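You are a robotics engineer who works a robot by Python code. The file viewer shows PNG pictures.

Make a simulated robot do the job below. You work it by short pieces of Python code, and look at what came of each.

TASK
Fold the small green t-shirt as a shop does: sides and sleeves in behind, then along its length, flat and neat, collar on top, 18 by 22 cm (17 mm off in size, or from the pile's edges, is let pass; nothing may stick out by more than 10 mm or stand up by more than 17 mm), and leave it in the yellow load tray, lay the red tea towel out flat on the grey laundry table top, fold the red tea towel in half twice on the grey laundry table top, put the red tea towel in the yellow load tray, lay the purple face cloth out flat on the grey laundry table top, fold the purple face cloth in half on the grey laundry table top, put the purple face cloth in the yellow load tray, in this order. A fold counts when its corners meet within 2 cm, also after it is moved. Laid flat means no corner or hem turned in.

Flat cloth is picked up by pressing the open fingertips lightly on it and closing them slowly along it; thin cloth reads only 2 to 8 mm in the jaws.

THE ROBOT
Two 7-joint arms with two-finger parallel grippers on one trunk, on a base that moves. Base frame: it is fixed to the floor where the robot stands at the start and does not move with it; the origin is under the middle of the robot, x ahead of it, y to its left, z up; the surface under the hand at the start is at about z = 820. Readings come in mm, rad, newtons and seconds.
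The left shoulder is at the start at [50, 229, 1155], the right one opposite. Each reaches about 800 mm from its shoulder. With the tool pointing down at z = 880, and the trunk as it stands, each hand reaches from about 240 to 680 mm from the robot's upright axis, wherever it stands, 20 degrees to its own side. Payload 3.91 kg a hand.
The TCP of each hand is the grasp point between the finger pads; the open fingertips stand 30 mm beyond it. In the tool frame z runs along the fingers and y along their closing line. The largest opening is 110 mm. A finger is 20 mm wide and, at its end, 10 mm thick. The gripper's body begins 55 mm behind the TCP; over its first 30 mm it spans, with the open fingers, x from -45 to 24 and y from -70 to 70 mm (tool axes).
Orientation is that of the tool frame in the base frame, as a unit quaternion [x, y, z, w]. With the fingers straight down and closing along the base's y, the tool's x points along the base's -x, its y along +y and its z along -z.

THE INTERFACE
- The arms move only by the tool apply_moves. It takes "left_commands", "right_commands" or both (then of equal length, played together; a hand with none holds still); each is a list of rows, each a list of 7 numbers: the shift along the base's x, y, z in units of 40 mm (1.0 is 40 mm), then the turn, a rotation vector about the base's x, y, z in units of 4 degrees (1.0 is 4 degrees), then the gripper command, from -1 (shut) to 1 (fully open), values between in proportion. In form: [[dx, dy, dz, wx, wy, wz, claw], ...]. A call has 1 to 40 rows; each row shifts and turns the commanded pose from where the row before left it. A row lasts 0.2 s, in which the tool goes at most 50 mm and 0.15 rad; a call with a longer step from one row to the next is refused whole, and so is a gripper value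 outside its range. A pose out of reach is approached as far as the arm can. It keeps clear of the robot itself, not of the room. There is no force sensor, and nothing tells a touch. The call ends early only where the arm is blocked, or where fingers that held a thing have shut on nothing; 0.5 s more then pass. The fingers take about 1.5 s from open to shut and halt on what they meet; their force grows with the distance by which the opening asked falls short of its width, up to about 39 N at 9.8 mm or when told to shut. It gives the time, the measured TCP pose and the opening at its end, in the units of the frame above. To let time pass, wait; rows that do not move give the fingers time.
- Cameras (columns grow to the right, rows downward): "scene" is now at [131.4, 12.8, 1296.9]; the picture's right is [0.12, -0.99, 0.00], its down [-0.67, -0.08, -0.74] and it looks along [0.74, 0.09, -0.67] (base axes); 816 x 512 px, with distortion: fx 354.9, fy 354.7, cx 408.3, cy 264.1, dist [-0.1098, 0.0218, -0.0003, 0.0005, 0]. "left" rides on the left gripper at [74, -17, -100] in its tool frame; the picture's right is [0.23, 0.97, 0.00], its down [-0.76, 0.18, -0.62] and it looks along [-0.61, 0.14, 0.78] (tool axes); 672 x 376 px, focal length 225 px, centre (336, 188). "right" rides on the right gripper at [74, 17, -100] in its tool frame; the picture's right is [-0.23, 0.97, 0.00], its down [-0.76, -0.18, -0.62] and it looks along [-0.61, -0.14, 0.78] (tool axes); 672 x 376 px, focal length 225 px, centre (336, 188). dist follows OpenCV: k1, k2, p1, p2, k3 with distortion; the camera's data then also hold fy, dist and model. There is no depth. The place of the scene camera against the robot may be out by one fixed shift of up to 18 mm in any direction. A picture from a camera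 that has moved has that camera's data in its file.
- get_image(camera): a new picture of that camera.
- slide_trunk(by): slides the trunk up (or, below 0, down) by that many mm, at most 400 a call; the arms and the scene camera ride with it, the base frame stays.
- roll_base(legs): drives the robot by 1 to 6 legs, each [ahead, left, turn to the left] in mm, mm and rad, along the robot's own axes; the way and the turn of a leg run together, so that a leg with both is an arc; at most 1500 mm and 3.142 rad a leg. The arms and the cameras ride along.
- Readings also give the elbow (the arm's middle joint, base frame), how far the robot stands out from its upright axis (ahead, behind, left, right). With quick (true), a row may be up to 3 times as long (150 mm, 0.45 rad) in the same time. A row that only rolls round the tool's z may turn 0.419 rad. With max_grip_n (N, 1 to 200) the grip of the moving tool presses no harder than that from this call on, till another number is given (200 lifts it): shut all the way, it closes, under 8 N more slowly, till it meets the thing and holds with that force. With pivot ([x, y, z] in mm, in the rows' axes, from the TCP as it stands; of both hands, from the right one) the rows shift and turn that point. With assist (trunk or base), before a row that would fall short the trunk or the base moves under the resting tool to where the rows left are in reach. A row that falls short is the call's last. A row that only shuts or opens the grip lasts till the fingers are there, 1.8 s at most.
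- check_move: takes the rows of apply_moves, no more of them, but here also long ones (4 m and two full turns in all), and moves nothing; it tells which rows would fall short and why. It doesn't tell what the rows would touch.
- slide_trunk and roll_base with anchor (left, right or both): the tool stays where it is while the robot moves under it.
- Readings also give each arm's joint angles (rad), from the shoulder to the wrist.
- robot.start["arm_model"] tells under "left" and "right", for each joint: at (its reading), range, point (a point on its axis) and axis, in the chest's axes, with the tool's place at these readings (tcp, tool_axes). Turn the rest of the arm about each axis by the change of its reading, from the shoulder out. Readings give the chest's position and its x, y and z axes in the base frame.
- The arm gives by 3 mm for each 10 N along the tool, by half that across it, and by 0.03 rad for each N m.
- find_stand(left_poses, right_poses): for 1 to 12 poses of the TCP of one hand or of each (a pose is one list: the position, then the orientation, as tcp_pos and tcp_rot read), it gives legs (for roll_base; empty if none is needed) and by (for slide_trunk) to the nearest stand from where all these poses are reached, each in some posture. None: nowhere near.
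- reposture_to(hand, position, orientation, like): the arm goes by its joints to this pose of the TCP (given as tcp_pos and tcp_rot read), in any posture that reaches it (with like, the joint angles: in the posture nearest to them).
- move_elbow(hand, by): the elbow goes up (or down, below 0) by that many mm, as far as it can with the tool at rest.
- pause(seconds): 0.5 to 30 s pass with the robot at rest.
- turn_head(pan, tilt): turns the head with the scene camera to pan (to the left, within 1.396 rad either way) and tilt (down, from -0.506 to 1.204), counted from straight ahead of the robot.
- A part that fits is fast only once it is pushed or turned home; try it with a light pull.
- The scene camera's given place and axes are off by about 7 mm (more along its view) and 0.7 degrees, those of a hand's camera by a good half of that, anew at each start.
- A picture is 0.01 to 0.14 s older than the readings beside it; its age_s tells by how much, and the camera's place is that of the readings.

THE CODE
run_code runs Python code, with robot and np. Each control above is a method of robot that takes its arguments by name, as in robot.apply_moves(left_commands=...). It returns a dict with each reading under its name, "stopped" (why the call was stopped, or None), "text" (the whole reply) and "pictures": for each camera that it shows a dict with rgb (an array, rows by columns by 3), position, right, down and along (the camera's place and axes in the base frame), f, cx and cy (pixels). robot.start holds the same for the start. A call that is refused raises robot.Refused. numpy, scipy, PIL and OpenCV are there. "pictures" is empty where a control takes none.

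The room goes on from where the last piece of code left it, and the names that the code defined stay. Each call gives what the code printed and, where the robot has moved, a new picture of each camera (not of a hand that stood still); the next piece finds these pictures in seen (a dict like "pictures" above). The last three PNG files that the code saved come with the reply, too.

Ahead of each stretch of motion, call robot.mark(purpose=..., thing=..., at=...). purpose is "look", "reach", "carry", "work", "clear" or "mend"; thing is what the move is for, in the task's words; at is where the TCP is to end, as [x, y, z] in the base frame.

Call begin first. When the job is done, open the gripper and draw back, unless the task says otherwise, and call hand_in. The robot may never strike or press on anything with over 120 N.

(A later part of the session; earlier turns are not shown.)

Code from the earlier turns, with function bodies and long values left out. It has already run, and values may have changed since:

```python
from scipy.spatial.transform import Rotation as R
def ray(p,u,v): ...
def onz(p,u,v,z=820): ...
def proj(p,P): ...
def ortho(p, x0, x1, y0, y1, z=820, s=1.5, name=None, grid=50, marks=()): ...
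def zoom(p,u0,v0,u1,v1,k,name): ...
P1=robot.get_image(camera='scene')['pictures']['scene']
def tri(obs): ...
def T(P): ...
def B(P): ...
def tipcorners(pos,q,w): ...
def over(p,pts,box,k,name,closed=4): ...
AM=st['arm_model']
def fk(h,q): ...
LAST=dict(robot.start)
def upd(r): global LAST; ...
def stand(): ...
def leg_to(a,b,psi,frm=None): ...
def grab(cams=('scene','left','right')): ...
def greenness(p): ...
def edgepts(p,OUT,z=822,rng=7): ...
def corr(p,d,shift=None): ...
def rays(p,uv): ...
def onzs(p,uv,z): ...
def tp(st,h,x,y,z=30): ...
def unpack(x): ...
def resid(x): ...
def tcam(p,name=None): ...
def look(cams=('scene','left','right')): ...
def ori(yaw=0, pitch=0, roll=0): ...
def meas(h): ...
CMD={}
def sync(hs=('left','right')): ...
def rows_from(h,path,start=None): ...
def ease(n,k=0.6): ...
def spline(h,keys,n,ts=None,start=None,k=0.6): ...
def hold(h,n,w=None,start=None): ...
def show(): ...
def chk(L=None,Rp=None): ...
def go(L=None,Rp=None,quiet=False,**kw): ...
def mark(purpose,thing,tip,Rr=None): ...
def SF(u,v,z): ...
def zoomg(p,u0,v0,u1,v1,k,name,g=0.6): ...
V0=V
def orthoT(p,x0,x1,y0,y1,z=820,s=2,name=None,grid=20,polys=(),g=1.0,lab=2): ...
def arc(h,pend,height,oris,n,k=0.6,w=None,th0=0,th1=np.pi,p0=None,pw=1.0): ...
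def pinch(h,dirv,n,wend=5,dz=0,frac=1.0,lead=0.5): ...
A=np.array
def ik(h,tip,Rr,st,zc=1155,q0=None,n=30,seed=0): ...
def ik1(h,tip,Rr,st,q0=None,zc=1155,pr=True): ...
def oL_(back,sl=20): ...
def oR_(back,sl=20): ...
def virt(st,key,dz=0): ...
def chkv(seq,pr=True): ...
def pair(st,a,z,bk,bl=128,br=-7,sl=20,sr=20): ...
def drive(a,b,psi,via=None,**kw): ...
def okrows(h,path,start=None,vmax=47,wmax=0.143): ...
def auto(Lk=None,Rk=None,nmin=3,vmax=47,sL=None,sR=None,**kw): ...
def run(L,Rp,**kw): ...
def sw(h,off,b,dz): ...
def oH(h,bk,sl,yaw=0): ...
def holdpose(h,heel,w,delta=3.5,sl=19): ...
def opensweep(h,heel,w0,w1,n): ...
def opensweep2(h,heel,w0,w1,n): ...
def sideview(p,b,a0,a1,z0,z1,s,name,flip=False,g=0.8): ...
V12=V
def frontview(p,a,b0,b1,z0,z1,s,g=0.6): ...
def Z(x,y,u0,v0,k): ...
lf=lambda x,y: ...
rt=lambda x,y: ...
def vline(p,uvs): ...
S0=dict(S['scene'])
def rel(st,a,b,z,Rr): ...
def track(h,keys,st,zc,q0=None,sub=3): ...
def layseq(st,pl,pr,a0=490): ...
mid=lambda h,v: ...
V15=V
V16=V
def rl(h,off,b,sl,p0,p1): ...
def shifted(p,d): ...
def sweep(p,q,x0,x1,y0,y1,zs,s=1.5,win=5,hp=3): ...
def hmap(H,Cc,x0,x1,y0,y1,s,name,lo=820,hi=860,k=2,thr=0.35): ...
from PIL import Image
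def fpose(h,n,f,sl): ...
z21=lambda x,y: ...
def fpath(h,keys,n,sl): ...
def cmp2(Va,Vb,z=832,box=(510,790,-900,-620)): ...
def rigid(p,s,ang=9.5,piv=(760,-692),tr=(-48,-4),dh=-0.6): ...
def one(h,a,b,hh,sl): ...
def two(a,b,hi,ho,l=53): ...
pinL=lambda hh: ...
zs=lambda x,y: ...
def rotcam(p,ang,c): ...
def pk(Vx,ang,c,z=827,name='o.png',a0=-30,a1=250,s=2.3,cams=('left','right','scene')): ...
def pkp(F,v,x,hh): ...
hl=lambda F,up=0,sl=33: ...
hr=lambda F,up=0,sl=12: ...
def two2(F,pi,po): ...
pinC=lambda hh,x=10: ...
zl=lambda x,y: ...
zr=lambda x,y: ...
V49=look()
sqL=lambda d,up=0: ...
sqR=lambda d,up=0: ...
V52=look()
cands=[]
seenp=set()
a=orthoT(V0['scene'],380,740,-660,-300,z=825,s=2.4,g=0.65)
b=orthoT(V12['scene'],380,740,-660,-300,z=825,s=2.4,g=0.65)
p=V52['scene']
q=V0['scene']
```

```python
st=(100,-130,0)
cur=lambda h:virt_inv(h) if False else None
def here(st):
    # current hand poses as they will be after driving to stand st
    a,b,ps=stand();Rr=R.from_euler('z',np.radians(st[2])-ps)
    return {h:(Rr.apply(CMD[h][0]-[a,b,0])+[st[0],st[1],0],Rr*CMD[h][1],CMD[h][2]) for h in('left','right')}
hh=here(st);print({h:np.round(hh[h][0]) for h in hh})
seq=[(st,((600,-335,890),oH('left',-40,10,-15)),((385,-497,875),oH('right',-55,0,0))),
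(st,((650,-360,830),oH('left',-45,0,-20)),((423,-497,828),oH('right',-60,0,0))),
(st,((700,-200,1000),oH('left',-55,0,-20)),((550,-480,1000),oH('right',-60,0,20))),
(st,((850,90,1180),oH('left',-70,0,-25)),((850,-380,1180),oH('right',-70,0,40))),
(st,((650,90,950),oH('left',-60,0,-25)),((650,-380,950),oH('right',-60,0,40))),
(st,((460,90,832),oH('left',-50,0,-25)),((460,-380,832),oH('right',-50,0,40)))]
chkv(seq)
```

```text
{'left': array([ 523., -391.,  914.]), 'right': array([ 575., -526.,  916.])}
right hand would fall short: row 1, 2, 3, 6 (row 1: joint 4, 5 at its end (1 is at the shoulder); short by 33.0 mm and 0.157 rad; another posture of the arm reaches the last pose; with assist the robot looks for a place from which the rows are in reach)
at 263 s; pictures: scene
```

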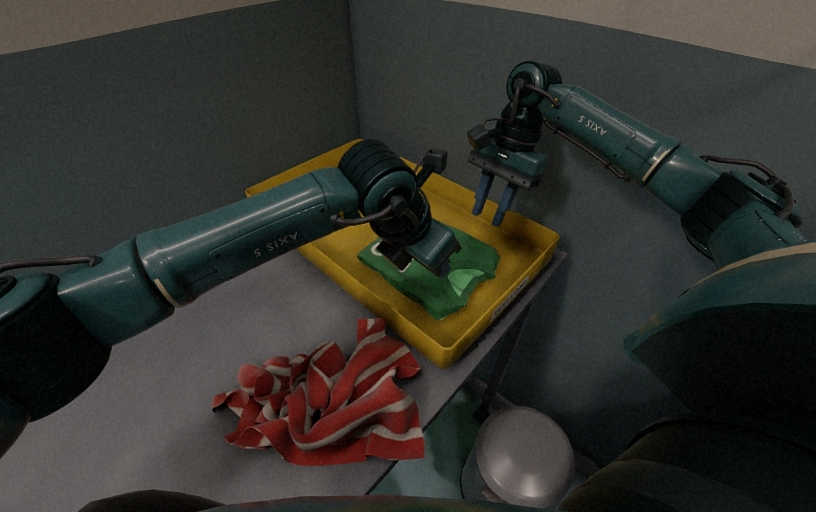

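```python
print(np.round(AM['right']['range'],2).tolist())
for st in [(60,-110,0),(30,-100,0),(0,-80,0),(40,-100,-10),(20,-80,-10)]:
  seq=[(st,((600,-335,890),oH('left',-40,10,-15)),((400,-497,875),oH('right',-55,0,0))),
(st,((650,-360,830),oH('left',-45,0,-30)),((423,-497,828),oH('right',-60,0,0))),
(st,((650,-200,1000),oH('left',-55,0,-25)),((550,-480,1000),oH('right',-60,0,20))),
(st,((800,110,1180),oH('left',-75,0,-25)),((800,-360,1180),oH('right',-75,0,35))),
(st,((650,110,950),oH('left',-60,0,-25)),((650,-360,950),oH('right',-60,0,35))),
(st,((460,110,832),oH('left',-50,0,-25)),((460,-360,832),oH('right',-50,0,35)))]
  print(st);chkv(seq)
```

```text
[[-1.15, 2.97], [-0.4, 2.57], [-2.57, 2.57], [0.03, 2.51], [-2.86, 2.86], [-2.01, 2.01], [-3.0, 3.0]]
(60, -110, 0)
left hand would fall short: row 2 (row 2: joint 2 at its end (1 is at the shoulder); short by 11.0 mm and 0.035 rad; another posture of the arm reaches the last pose; with assist the robot looks for a place from which the rows are in reach)
right hand would fall short: row 2, 3 (row 2: joint 3, 5 at its end (1 is at the shoulder); short by 50.0 mm and 0.07 rad; another posture of the arm reaches the last pose; with assist the robot looks for a place from which the rows are in reach)
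(30, -100, 0)
left hand would fall short: row 2 (row 2: joint 2 at its end (1 is at the shoulder); short by 50.0 mm and 0.122 rad; another posture of the arm reaches the last pose; with assist the robot looks for a place from which the rows are in reach)
right hand would fall short: row 2, 3 (row 2: joint 3, 5 at its end (1 is at the shoulder); short by 53.0 mm and 0.07 rad; another posture of the arm reaches the last pose; with assist the robot looks for a place from which the rows are in reach)
(0, -80, 0)
left hand would fall short: row 1, 2, 3 (row 1: joint 2 at its end (1 is at the shoulder); short by 41.0 mm and 0.209 rad; another posture of the arm reaches the last pose; with assist the robot looks for a place from which the rows are in reach)
right hand would fall short: row 2, 3 (row 2: joint 3, 5 at its end (1 is at the shoulder); short by 50.0 mm and 0.07 rad; another posture of the arm reaches the last pose; with assist the robot looks for a place from which the rows are in reach)
(40, -100, -10)
every row is in reach
(20, -80, -10)
left hand would fall short: row 2 (row 2: joint 2 at its end (1 is at the shoulder); short by 4.0 mm and 0.0 rad; another posture of the arm reaches the last pose; with assist the robot looks for a place from which the rows are in reach)
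right hand would fall short: row 4 (row 4: the arm is stretched; short by 17.0 mm and 0.017 rad; another posture of the arm reaches the last pose; with assist the robot looks for a place from which the rows are in reach)
at 263 s; pictures: scene
```

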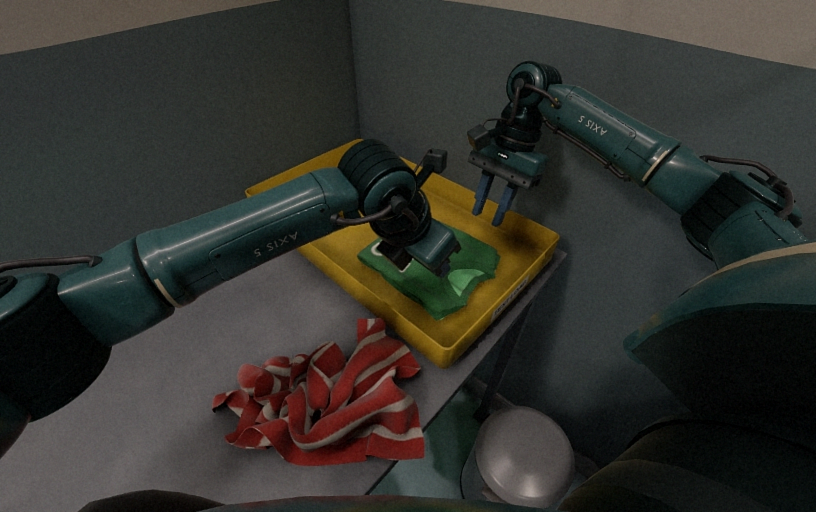

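```python
st=(45,-105,-10)
preL=((590,-325,905),oH('left',-35,12,-20),44);preR=((385,-495,880),oH('right',-52,0,0),44)
seq=[(st,preL,preR),(st,((650,-360,830),oH('left',-45,0,-25)),((423,-497,828),oH('right',-60,0,0)))]
t=chkv(seq)
if 'every row' in t:
    mark('reach','red tea towel',preR[0],preR[1])
    drive(*st)
    print(np.round(CMD['left'][0]),np.round(CMD['right'][0]))
```

```text
every row is in reach
left tip [ 413.5 -435.1  914. ] err [0. 0. 0.] rot err 0.0 w 30.7 elbow [ 399.  -33. 1097.] q [1.35, -0.25, -1.49, 1.24, -1.96, 1.15, 0.21]
right tip [ 441.9 -576.4  915.7] err [0. 0. 0.] rot err 0.0 w 29.8 elbow [ 144. -624. 1080.] q [0.98, 1.07, -0.8, 1.42, -1.62, 1.74, -1.66]
t 265.1 stand [39.501, -100.544, -0.172] chest z 1159.8
[ 413. -435.  914.] [ 442. -576.  916.]
at 265 s; pictures: scene, right, left
```

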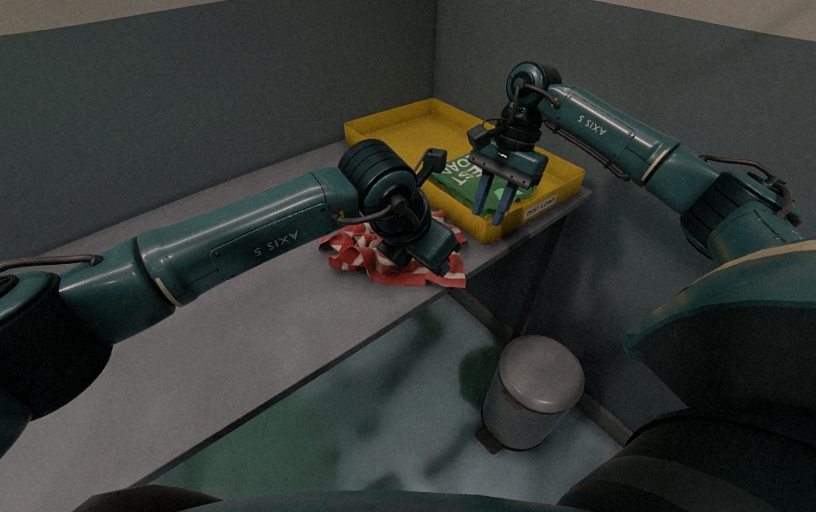

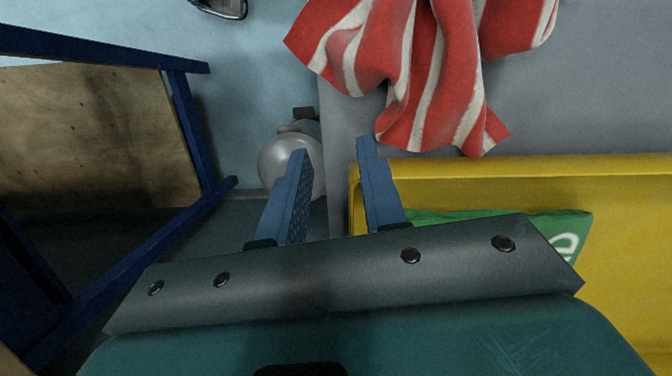

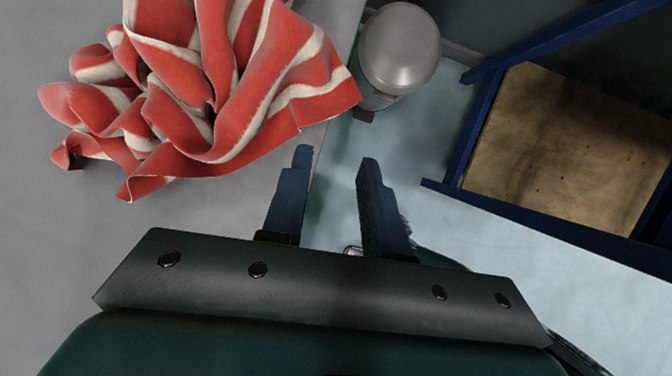

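```python
V53=look()
L,Rp=auto([((500,-375,925),oH('left',-18,22,-10),38),preL],[((410,-540,905),oH('right',-25,8,0),38),preR],nmin=7)
run(L,Rp)
V54=look()
zoomg(V53['left'],20,40,220,220,6,'z.png',g=0.8)
```

```text
right hand would fall short: row 9 (row 9: joint 5 at its end (1 is at the shoulder); short by 9.0 mm and 0.07 rad; another posture of the arm reaches the last pose; with assist the robot looks for a place from which the rows are in reach)
NOT RUN from row 0
at 265 s; pictures: scene, z.png
```

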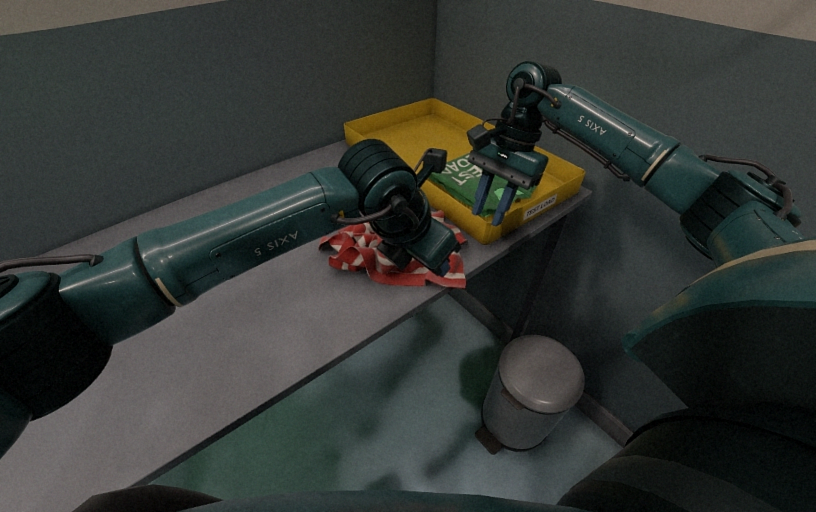

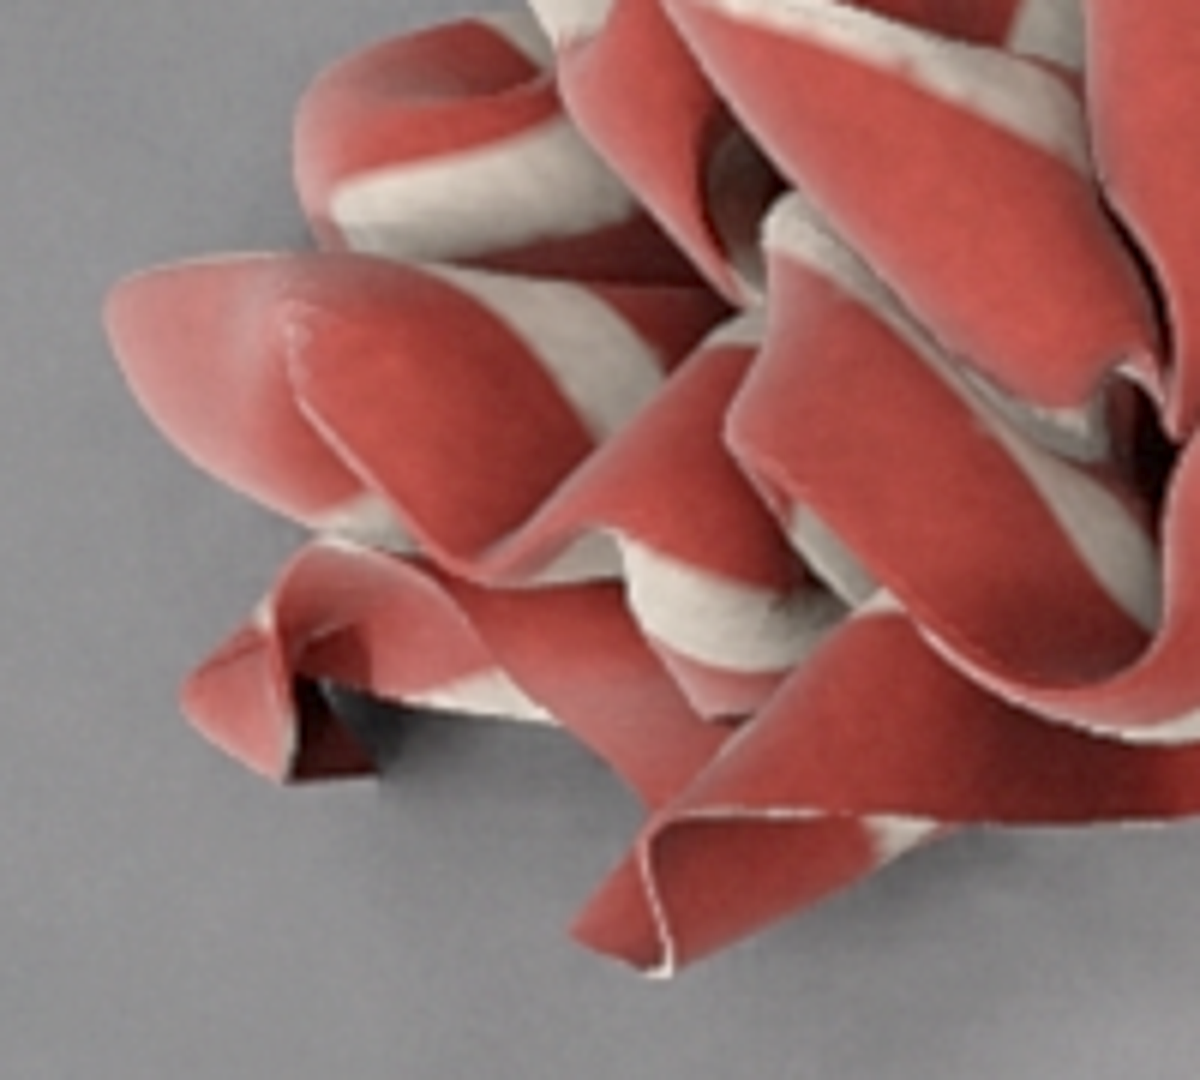

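```python
def okpath(Lk,Rk,**kw):
    L,Rp=auto(Lk,Rk,**kw);kw2={}
    if L: kw2['left_commands']=rows_from('left',L)[:40]
    if Rp: kw2['right_commands']=rows_from('right',Rp)[:40]
    return robot.check_move(**kw2)['text'][:170]
for pit,sl,yw in [(55,0,-10),(55,0,10),(55,0,20),(55,15,0),(55,-12,0),(50,0,0),(45,0,0),(55,15,-15),(55,25,-25)]:
    Rk=[((410,-540,905),oH('right',-25,8+sl/2,yw/2),38),((395,-495,875),oH('right',-pit+8,sl,yw),44),((423,-497,828),oH('right',-pit,sl,yw),44)]
    print(pit,sl,yw,okpath(None,Rk))
```

```text
55 0 -10 every row is in reach
55 0 10 right hand would fall short: row 8, 9, 10 (row 8: joint 5 at its end (1 is at the shoulder); short by 6.0 mm and 0.017 rad; another posture of the arm reaches the last po
55 0 20 every row is in reach
55 15 0 right hand would fall short: row 9, 10 (row 9: joint 5 at its end (1 is at the shoulder); short by 13.0 mm and 0.035 rad; another posture of the arm reaches the last pose
55 -12 0 right hand would fall short: row 9, 11, 12 (row 9: joint 5 at its end (1 is at the shoulder); short by 11.0 mm and 0.07 rad; another posture of the arm reaches the last p
50 0 0 every row is in reach
45 0 0 every row is in reach
55 15 -15 right hand would fall short: row 9, 10, 11 (row 9: joint 5 at its end (1 is at the shoulder); short by 17.0 mm and 0.052 rad; another posture of the arm reaches the last 
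55 25 -25 right hand would fall short: row 9, 10, 11, 12 (row 9: joint 5 at its end (1 is at the shoulder); short by 10.0 mm and 0.052 rad; another posture of the arm reaches the l
at 265 s; pictures: scene
```

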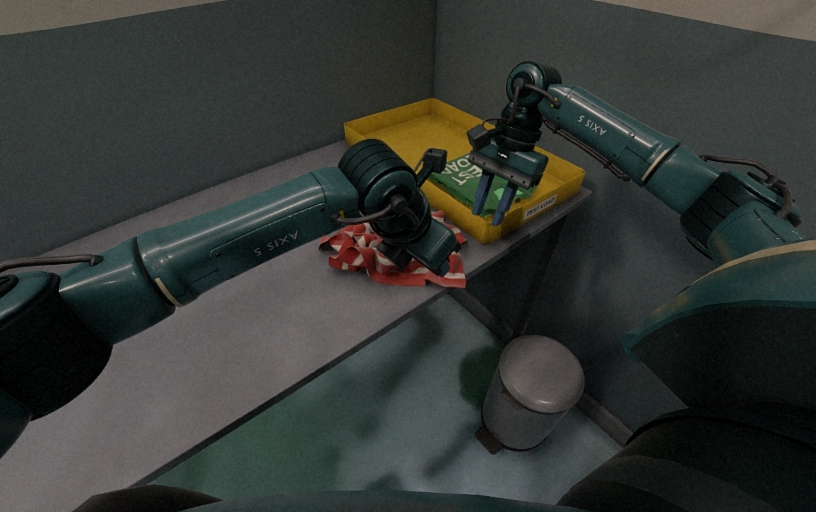

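```python
preR=((392,-494,872),oH('right',-43,0,-8),44)
preL=((598,-335,895),oH('left',-32,15,-15),30)
L,Rp=auto([((500,-378,922),oH('left',-16,24,-4),30),preL],[((410,-540,905),oH('right',-23,8,0),38),preR],nmin=7)
run(L,Rp)
V54=look()
```

```text
every row is in reach
left tip [ 597.4 -334.3  895. ] err [-0.6  0.7 -0. ] rot err 0.2 w 30.7 elbow [ 429.   38. 1114.] q [1.43, -0.0, -1.65, 1.19, -2.1, 0.99, -0.37]
right tip [ 392.  -493.9  872.8] err [-0.   0.1  0.8] rot err 0.2 w 42.8 elbow [  20. -646. 1136.] q [0.39, 1.52, -0.92, 2.37, -2.74, 0.87, -0.32]
t 267.8 stand [39.214, -100.412, -0.172] chest z 1159.8
at 268 s; pictures: scene, right, left
```

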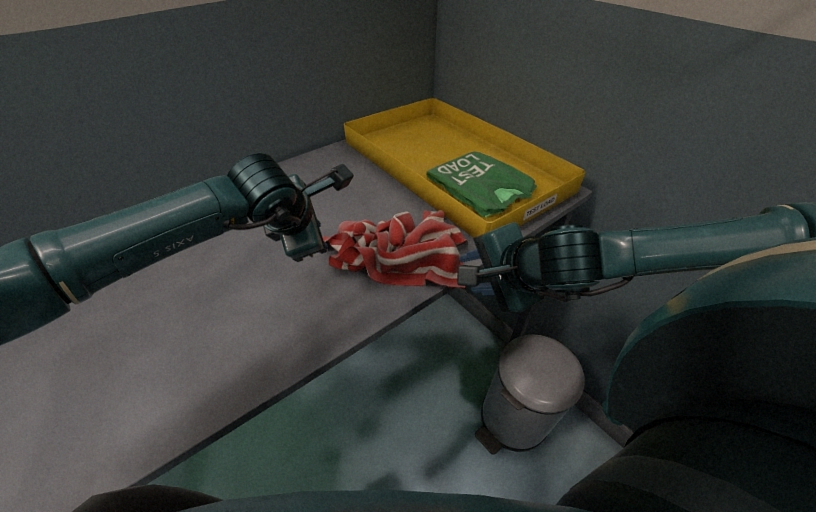

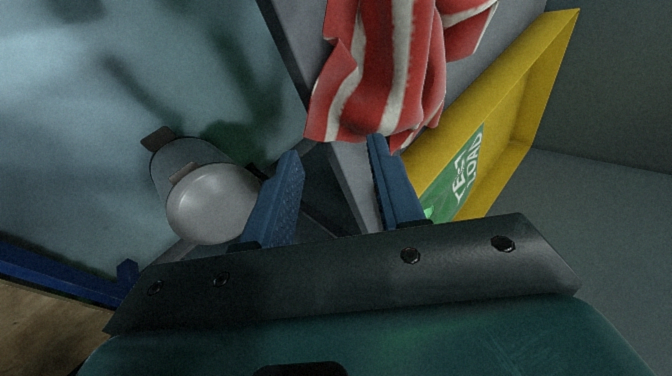

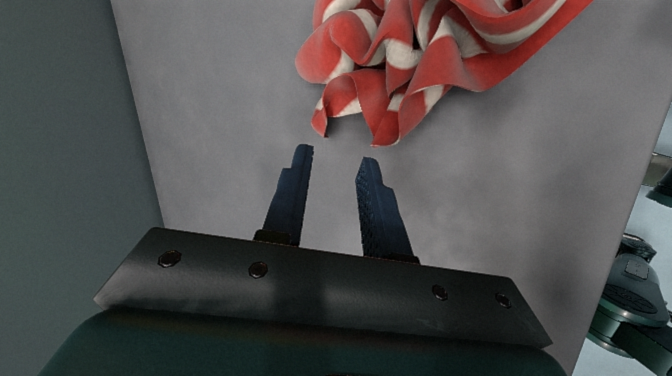

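```python
zoomg(V54['left'],280,30,440,165,8,'z.png',g=0.7)
zoomg(V53['left'],35,115,145,215,11,'z2.png',g=0.7)
zoomg(V54['right'],270,20,440,190,6,'z3.png',g=0.7)
print(V54['left']['position'],V53['left']['position'])
```

```text
[ 529.9 -360.9 1022.3] [ 425.8 -444.6 1060.2]
at 268 s; pictures: z.png, z2.png, z3.png
```

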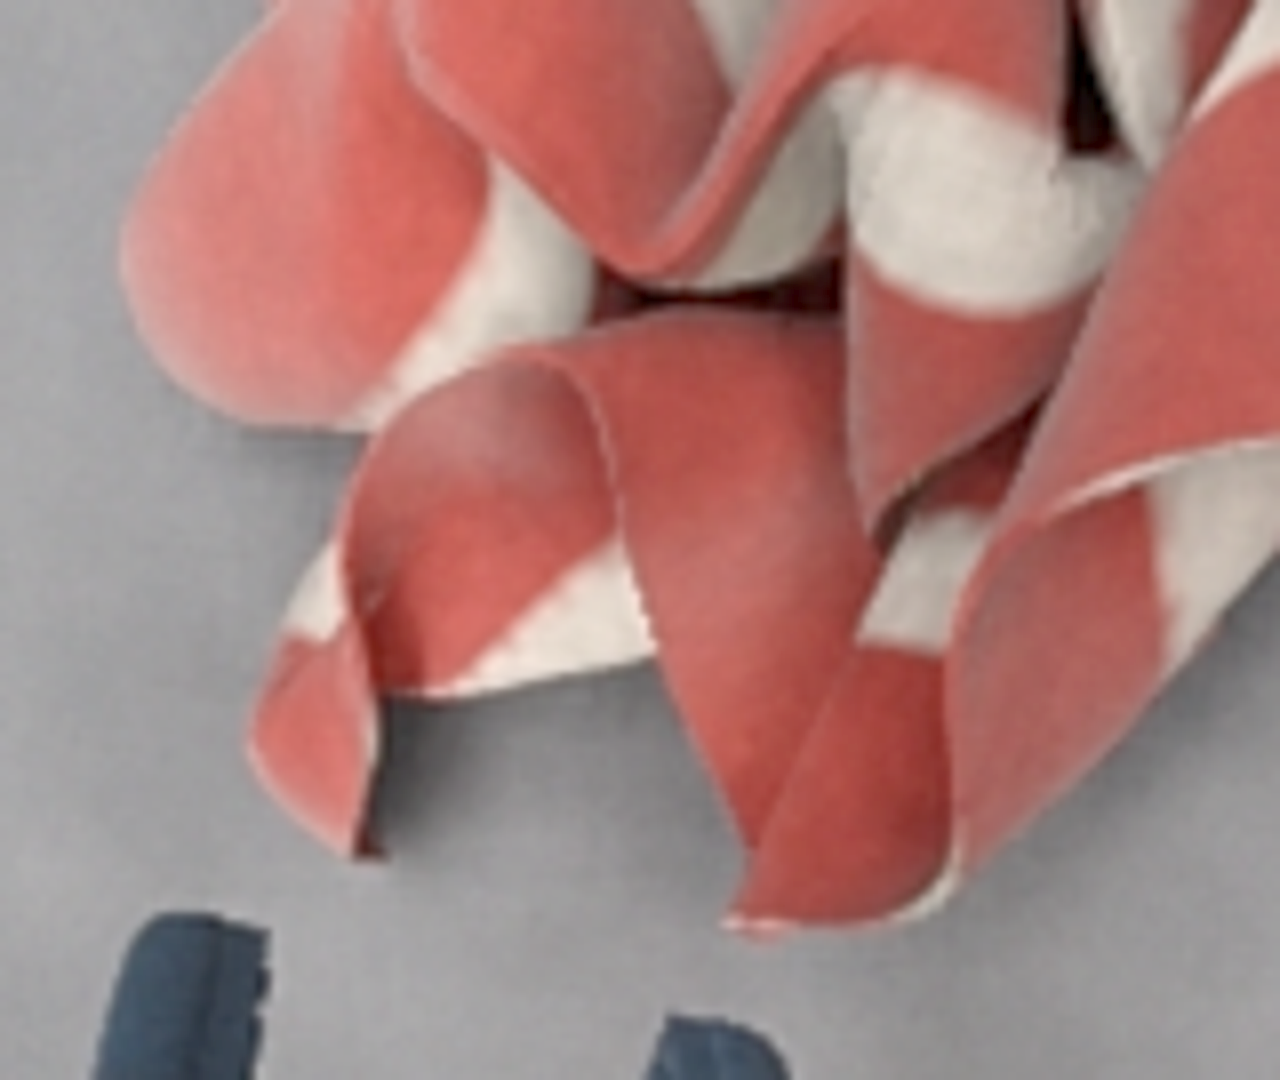

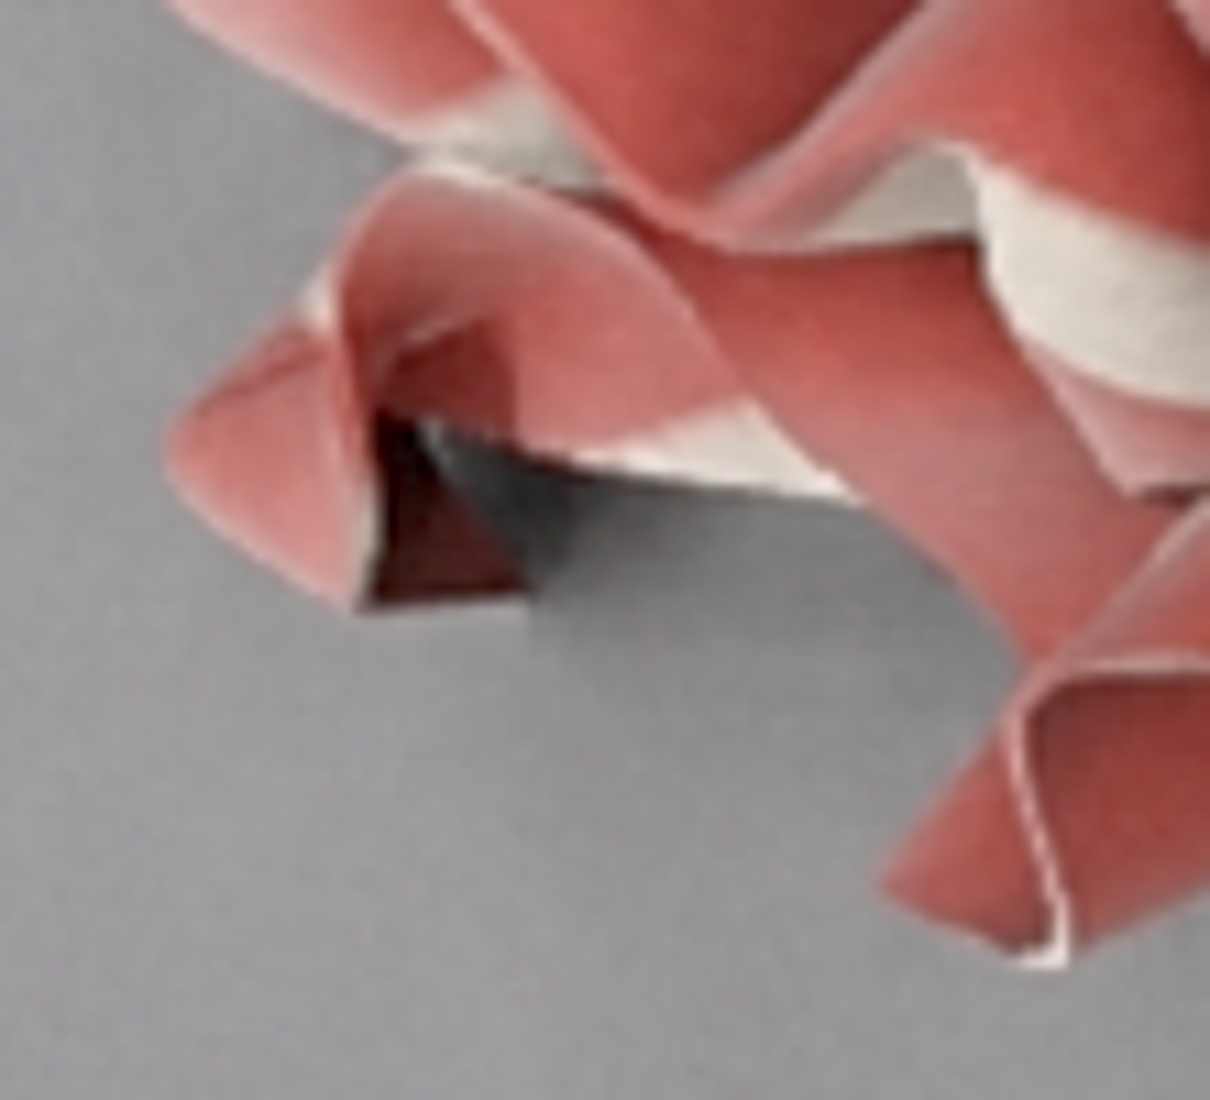

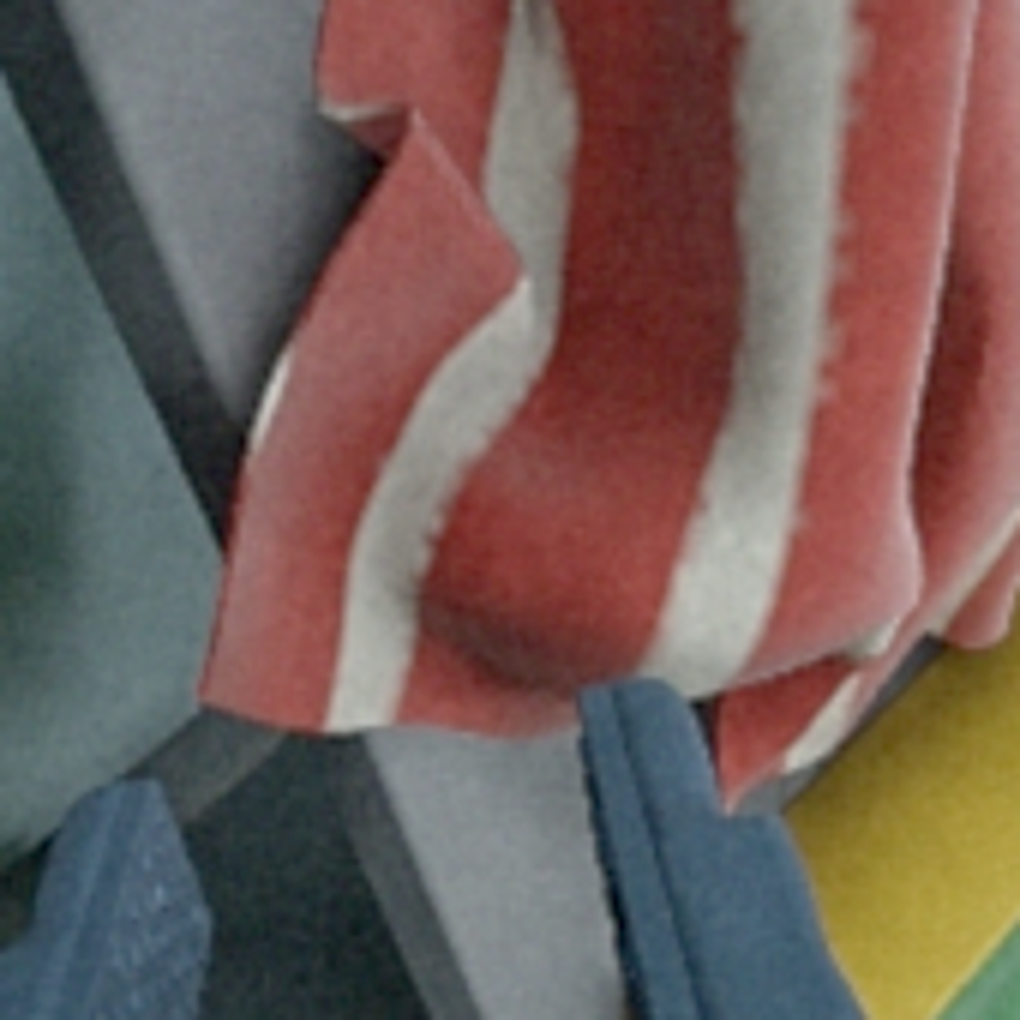

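```python
p,q=V54['left'],V53['left']
zp=lambda x,y:Z(x,y,280,30,8);zq=lambda x,y:Z(x,y,35,115,11)
for nm,a_,b_ in [('foot',(355,858),(355,610)),('tip',(388,858),(530,598)),('lobe',(248,740),(165,445)),('stripe',(285,632),(300,308)),('lobe2',(722,922),(875,885)),('stripe in',(440,697),(545,455))]:
    print(nm,tri([(p,*zp(*a_)),(q,*zq(*b_))]))
def match(p,q,cp,cq):
    cq=A(cq,float);dense=np.vstack([cq[i]+(cq[i+1]-cq[i])*np.linspace(0,1,25)[:,None] for i in range(len(cq)-1)]);out=[]
    for u in cp:
        best=min((tri([(p,*u),(q,*v)]) for v in dense),key=lambda t:np.abs(t[1]).sum()+0.0)
        out.append(best[0]);print(np.round(u),best[0].round(1),np.abs(best[1]).sum())
    return A(out)
hp=[zp(*u) for u in [(355,850),(372,790),(375,720),(355,630),(342,560),(360,470),(420,395),(490,355),(560,360),(605,430),(625,540),(660,670),(740,840)]]
hq=[zq(*u) for u in [(355,610),(372,540),(372,470),(345,380),(330,290),(350,225),(400,175),(450,168),(540,185),(640,255),(720,365),(850,495),(960,585),(1025,665)]]
hem3=match(p,q,hp,hq)
r=V54['right'];print('C1',tri([(r,*Z(197,700,270,20,6)),(V53['right'],283,42)]),tri([(r,*Z(197,700,270,20,6)),(V53['left'],363,99)]))
print('edge',onz(r,*Z(238,418,270,20,6),819),onz(r,*Z(365,738,270,20,6),819),onz(r,*Z(10,5,270,20,6),819))
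print('edge V53',onz(V53['right'],319,80,819),onz(V53['right'],327,230,819))
```

```text
foot (array([ 642. , -348.5,  835.7]), [array([-0.9, -0.8]), array([1.2, 0.9])])
tip (array([ 647.7, -346.5,  816.3]), [array([-0., -0.]), array([0., 0.])])
lobe (array([ 650.6, -361.3,  843.2]), [array([-0.2, -0.1]), array([0.2, 0.2])])
stripe (array([ 649.7, -373.2,  835.9]), [array([-0., -0.]), array([0., 0.])])
lobe2 (array([ 591.4, -343.1,  847. ]), [array([0.1, 0.1]), array([-0.1, -0.1])])
stripe in (array([ 630.6, -366.1,  834.7]), [array([-0.6, -0.5]), array([0.7, 0.6])])
[324. 136.] [ 707.5 -341.5  724.1] 0.4
[326. 128.] [ 632.1 -355.9  846.8] 0.0
[326. 120.] [ 630.9 -363.1  848. ] 0.0
[324. 108.] [ 665.  -375.8  794. ] 0.0
[322. 100.] [ 633.1 -379.1  850.4] 0.0
[324.  88.] [ 628.  -386.8  854.9] 0.0
[332.  79.] [ 612.4 -389.9  871.1] 0.0
[341.  74.] [ 611.2 -394.8  859.6] 0.1
[350.  74.] [ 588.7 -386.9  893.7] 0.0
[355.  83.] [ 583.8 -381.5  896.8] 0.0
[358.  97.] [ 601.8 -379.4  849.3] 0.0
[362. 113.] [ 604.  -368.   833.8] 0.4
[372. 134.] [ 601.8 -352.1  818.3] 9.4
C1 (array([ 401.5, -498.8,  823.3]), [array([-0.3,  1.3]), array([ 0.8, -1.1])]) (array([ 400.7, -499.1,  825. ]), [array([0.4, 2.5]), array([-1.5,  1.5])])
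edge [ 427.8 -472.5  819. ] [ 426.9 -523.4  819. ] [ 421.2 -424.4  819. ]
edge V53 [ 429.2 -530.8  819. ] [ 425.2 -699.4  819. ]
at 268 s; pictures: none, as the robot has not moved
```

```python
gR=(A([426.5,-502,827.]),oH('right',-50,0,-8),54);gL=(A([648,-367,839.]),oH('left',-50,0,-30),26)
back=lambda g,d,w=None:(g[0]-g[1].apply([0,0,d]),g[1],g[2] if w is None else w)
print(okpath([back(gL,55),back(gL,24),gL],[back(gR,45),back(gR,18),gR]))
L,Rp=auto([back(gL,50),back(gL,26)],[back(gR,42),back(gR,18)],nmin=5)
run(L,Rp)
V55=look()
zoomg(V55['left'],260,70,420,200,7,'z.png',g=0.7)
zoomg(V55['right'],250,70,420,210,7,'z3.png',g=0.7)
```

```text
every row is in reach
every row is in reach
STOPPED stopped in row 2 (right hand): the arm was blocked; the commanded pose is now the measured one
t: 270.8
left_tcp_pos: [616.2, -257.7, 917.5]
left_tcp_rot: [-0.577, 0.751, -0.303, 0.109]
left_grip_width: 27.5
left_joint angles: [1.428, -0.005, -1.677, 1.223, -2.189, 0.974, -0.325]
left_elbow: [421.9, 84.8, 1114.0]
right_tcp_pos: [422.2, -448.9, 890.7]
right_tcp_rot: [0.663, 0.646, 0.26, 0.276]
right_grip_width: 50.0
right_joint angles: [-0.358, 0.834, 0.113, 2.368, -2.656, 1.15, -1.061]
right_elbow: [18.8, -556.9, 960.0]
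left joints allow a turn about the tool's z of: [2.793, -3.84]
right joints allow a turn about the tool's z of: [2.094, -2.618]
trunk travel left (down, up): [-381.0, 122.0]
robot x, y, heading: [50.0, -95.4, -0.062]
stands out: [610.0, 300.0, 300.0, 530.0]
chest position: [53.1, -97.8, 1160.4]
chest axes: [[0.9978, -0.0662, 0.0], [0.0662, 0.9978, -0.0005], [0.0001, 0.0005, 1.0]]
head pan, tilt: [-0.497, 0.799]
stopped in row 2 (right hand): the arm was blocked; the commanded pose is now the measured one
left tip [ 598.4 -335.3  893.7] err [-32.4  21.8  38. ] rot err 17.8 w 27.5 elbow [ 429.   38. 1114.] q [1.43, -0.0, -1.68, 1.22, -2.19, 0.97, -0.32]
right tip [ 391.2 -495.7  869.3] err [-21.7   4.3  30.8] rot err 5.5 w 50.0 elbow [ -42. -556.  960.] q [-0.36, 0.83, 0.11, 2.37, -2.66, 1.15, -1.06]
t 270.8 stand [39.225, -100.312, -0.172] chest z 1160.4
at 271 s; pictures: scene, right, left, z.png, z3.png
```

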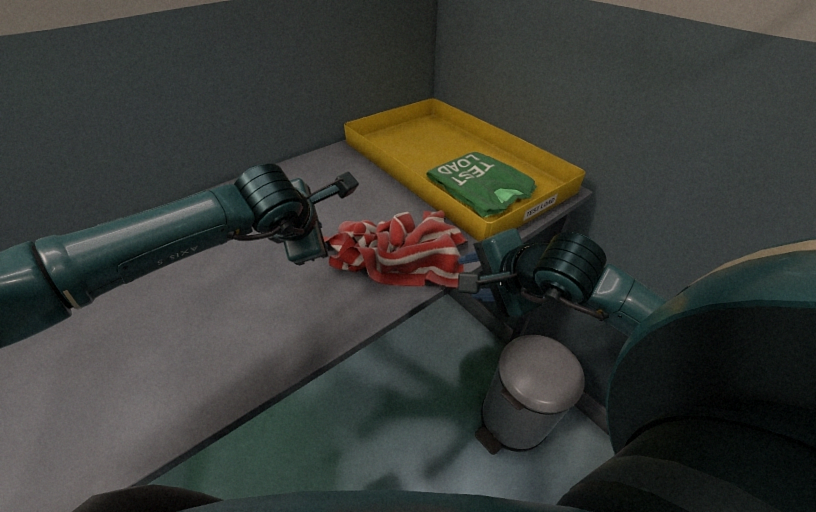

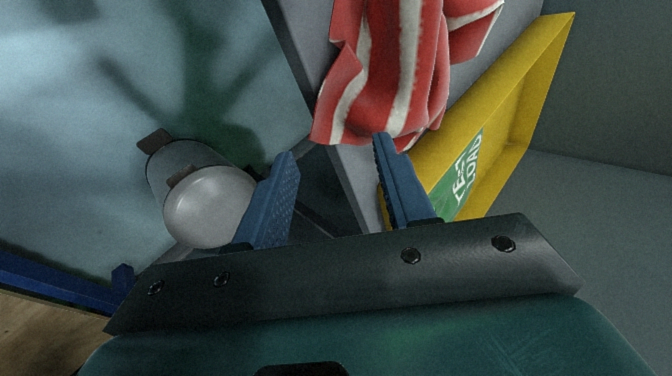

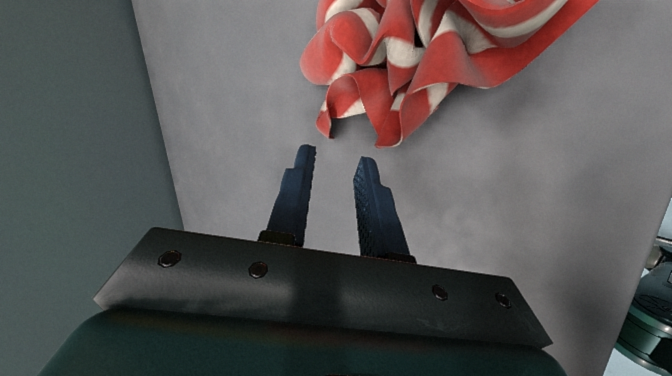

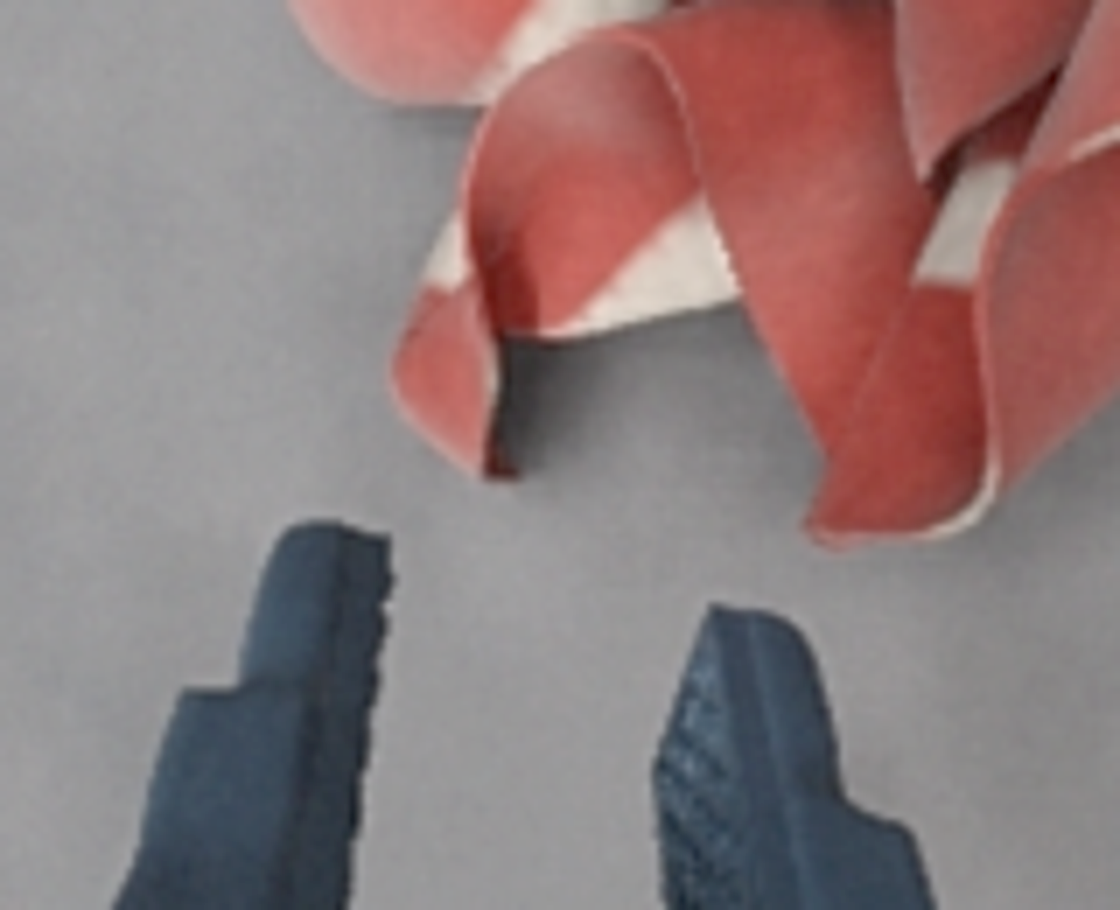

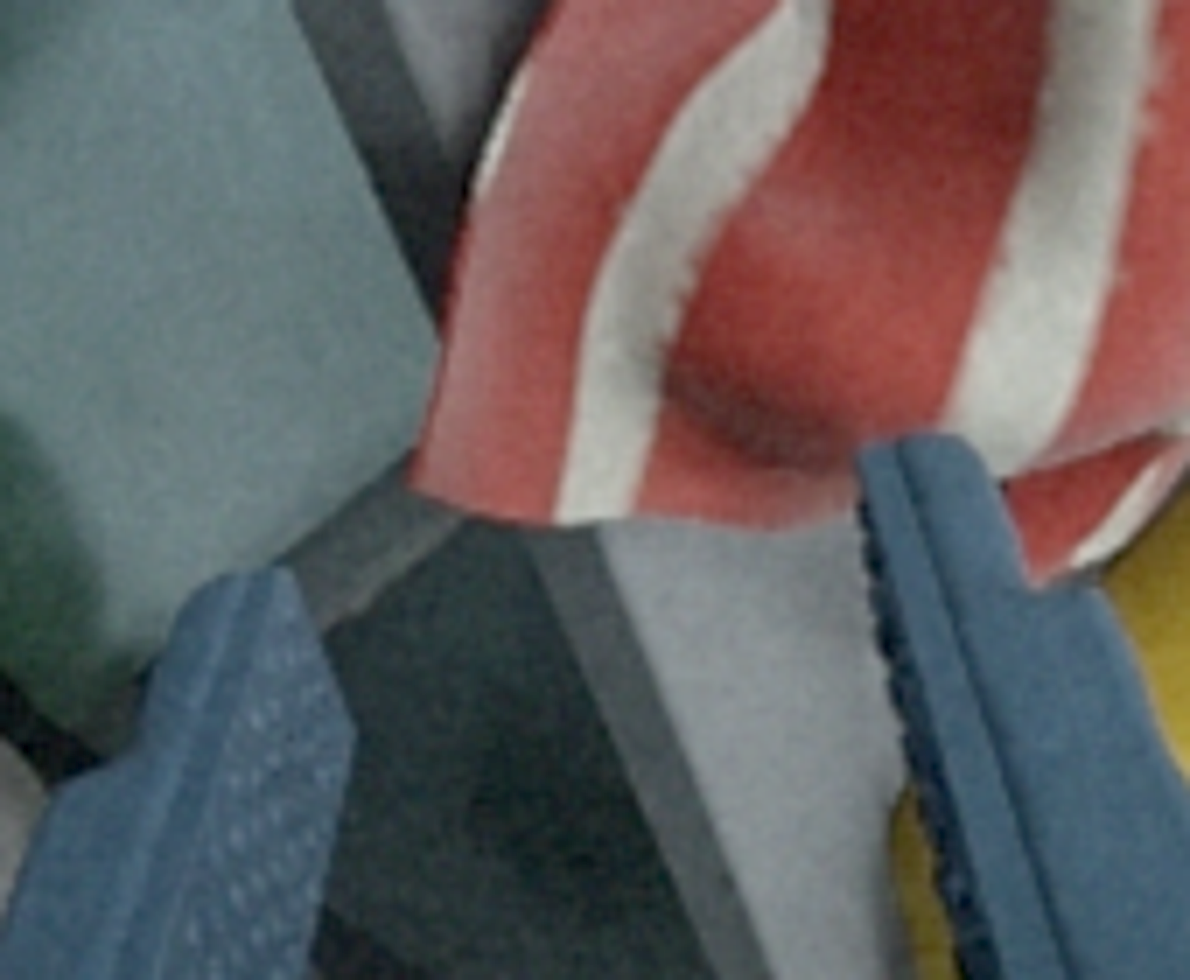

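```python
sync();CMD['left'][2]=27.5;CMD['right'][2]=50
X=A([-130,-520,867.]);c=[]
for nm in [k for k in globals() if k.startswith('V') and k[1:].isdigit()]:
    V=globals()[nm]
    if not isinstance(V,dict): continue
    for k in V:
        try:
            p=V[k];uv=proj(p,X)[0];h,w=p['rgb'].shape[:2];dd=(X-p['position']);cs=dd@p['along']/np.linalg.norm(dd)
            if cs>0.45 and -30<uv[0]<w+30 and -30<uv[1]<h: c.append((nm,k,np.round(p['position']).tolist(),np.round(uv).tolist()))
        except Exception as e: pass
for x in c: print(x)
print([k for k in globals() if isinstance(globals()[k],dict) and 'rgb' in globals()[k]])
```

```text
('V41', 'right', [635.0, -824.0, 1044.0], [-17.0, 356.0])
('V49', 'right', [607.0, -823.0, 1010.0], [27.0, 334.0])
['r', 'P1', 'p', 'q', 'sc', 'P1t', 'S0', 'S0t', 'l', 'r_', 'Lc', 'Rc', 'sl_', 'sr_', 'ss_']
at 271 s; pictures: none, as the robot has not moved
```

```python
g=lambda im:(255*(im/255.)**0.55).astype(np.uint8)
Image.fromarray(np.vstack([np.hstack([g(V49['right']['rgb']),g(V53['right']['rgb'])]),np.hstack([g(V53['left']['rgb']),g(V16['left']['rgb'])])])).save('z.png')
Image.fromarray(np.hstack([g(P1['rgb']),g(S0['rgb'])])).save('z2.png')
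print(P1['position'],P1['along'],S0['position'],S0['along'])
# start pictures
st0=robot.start['pictures'];print(st0.keys())
Image.fromarray(np.hstack([g(st0['left']['rgb']),g(st0['right']['rgb'])])).save('z3.png')
```

```text
[  93.5  -60.  1276.2] [ 0.4 -0.4 -0.8] [ 131.4   12.8 1296.9] [ 0.7  0.1 -0.7]
dict_keys(['scene', 'right', 'left'])
at 271 s; pictures: z.png, z2.png, z3.png
```

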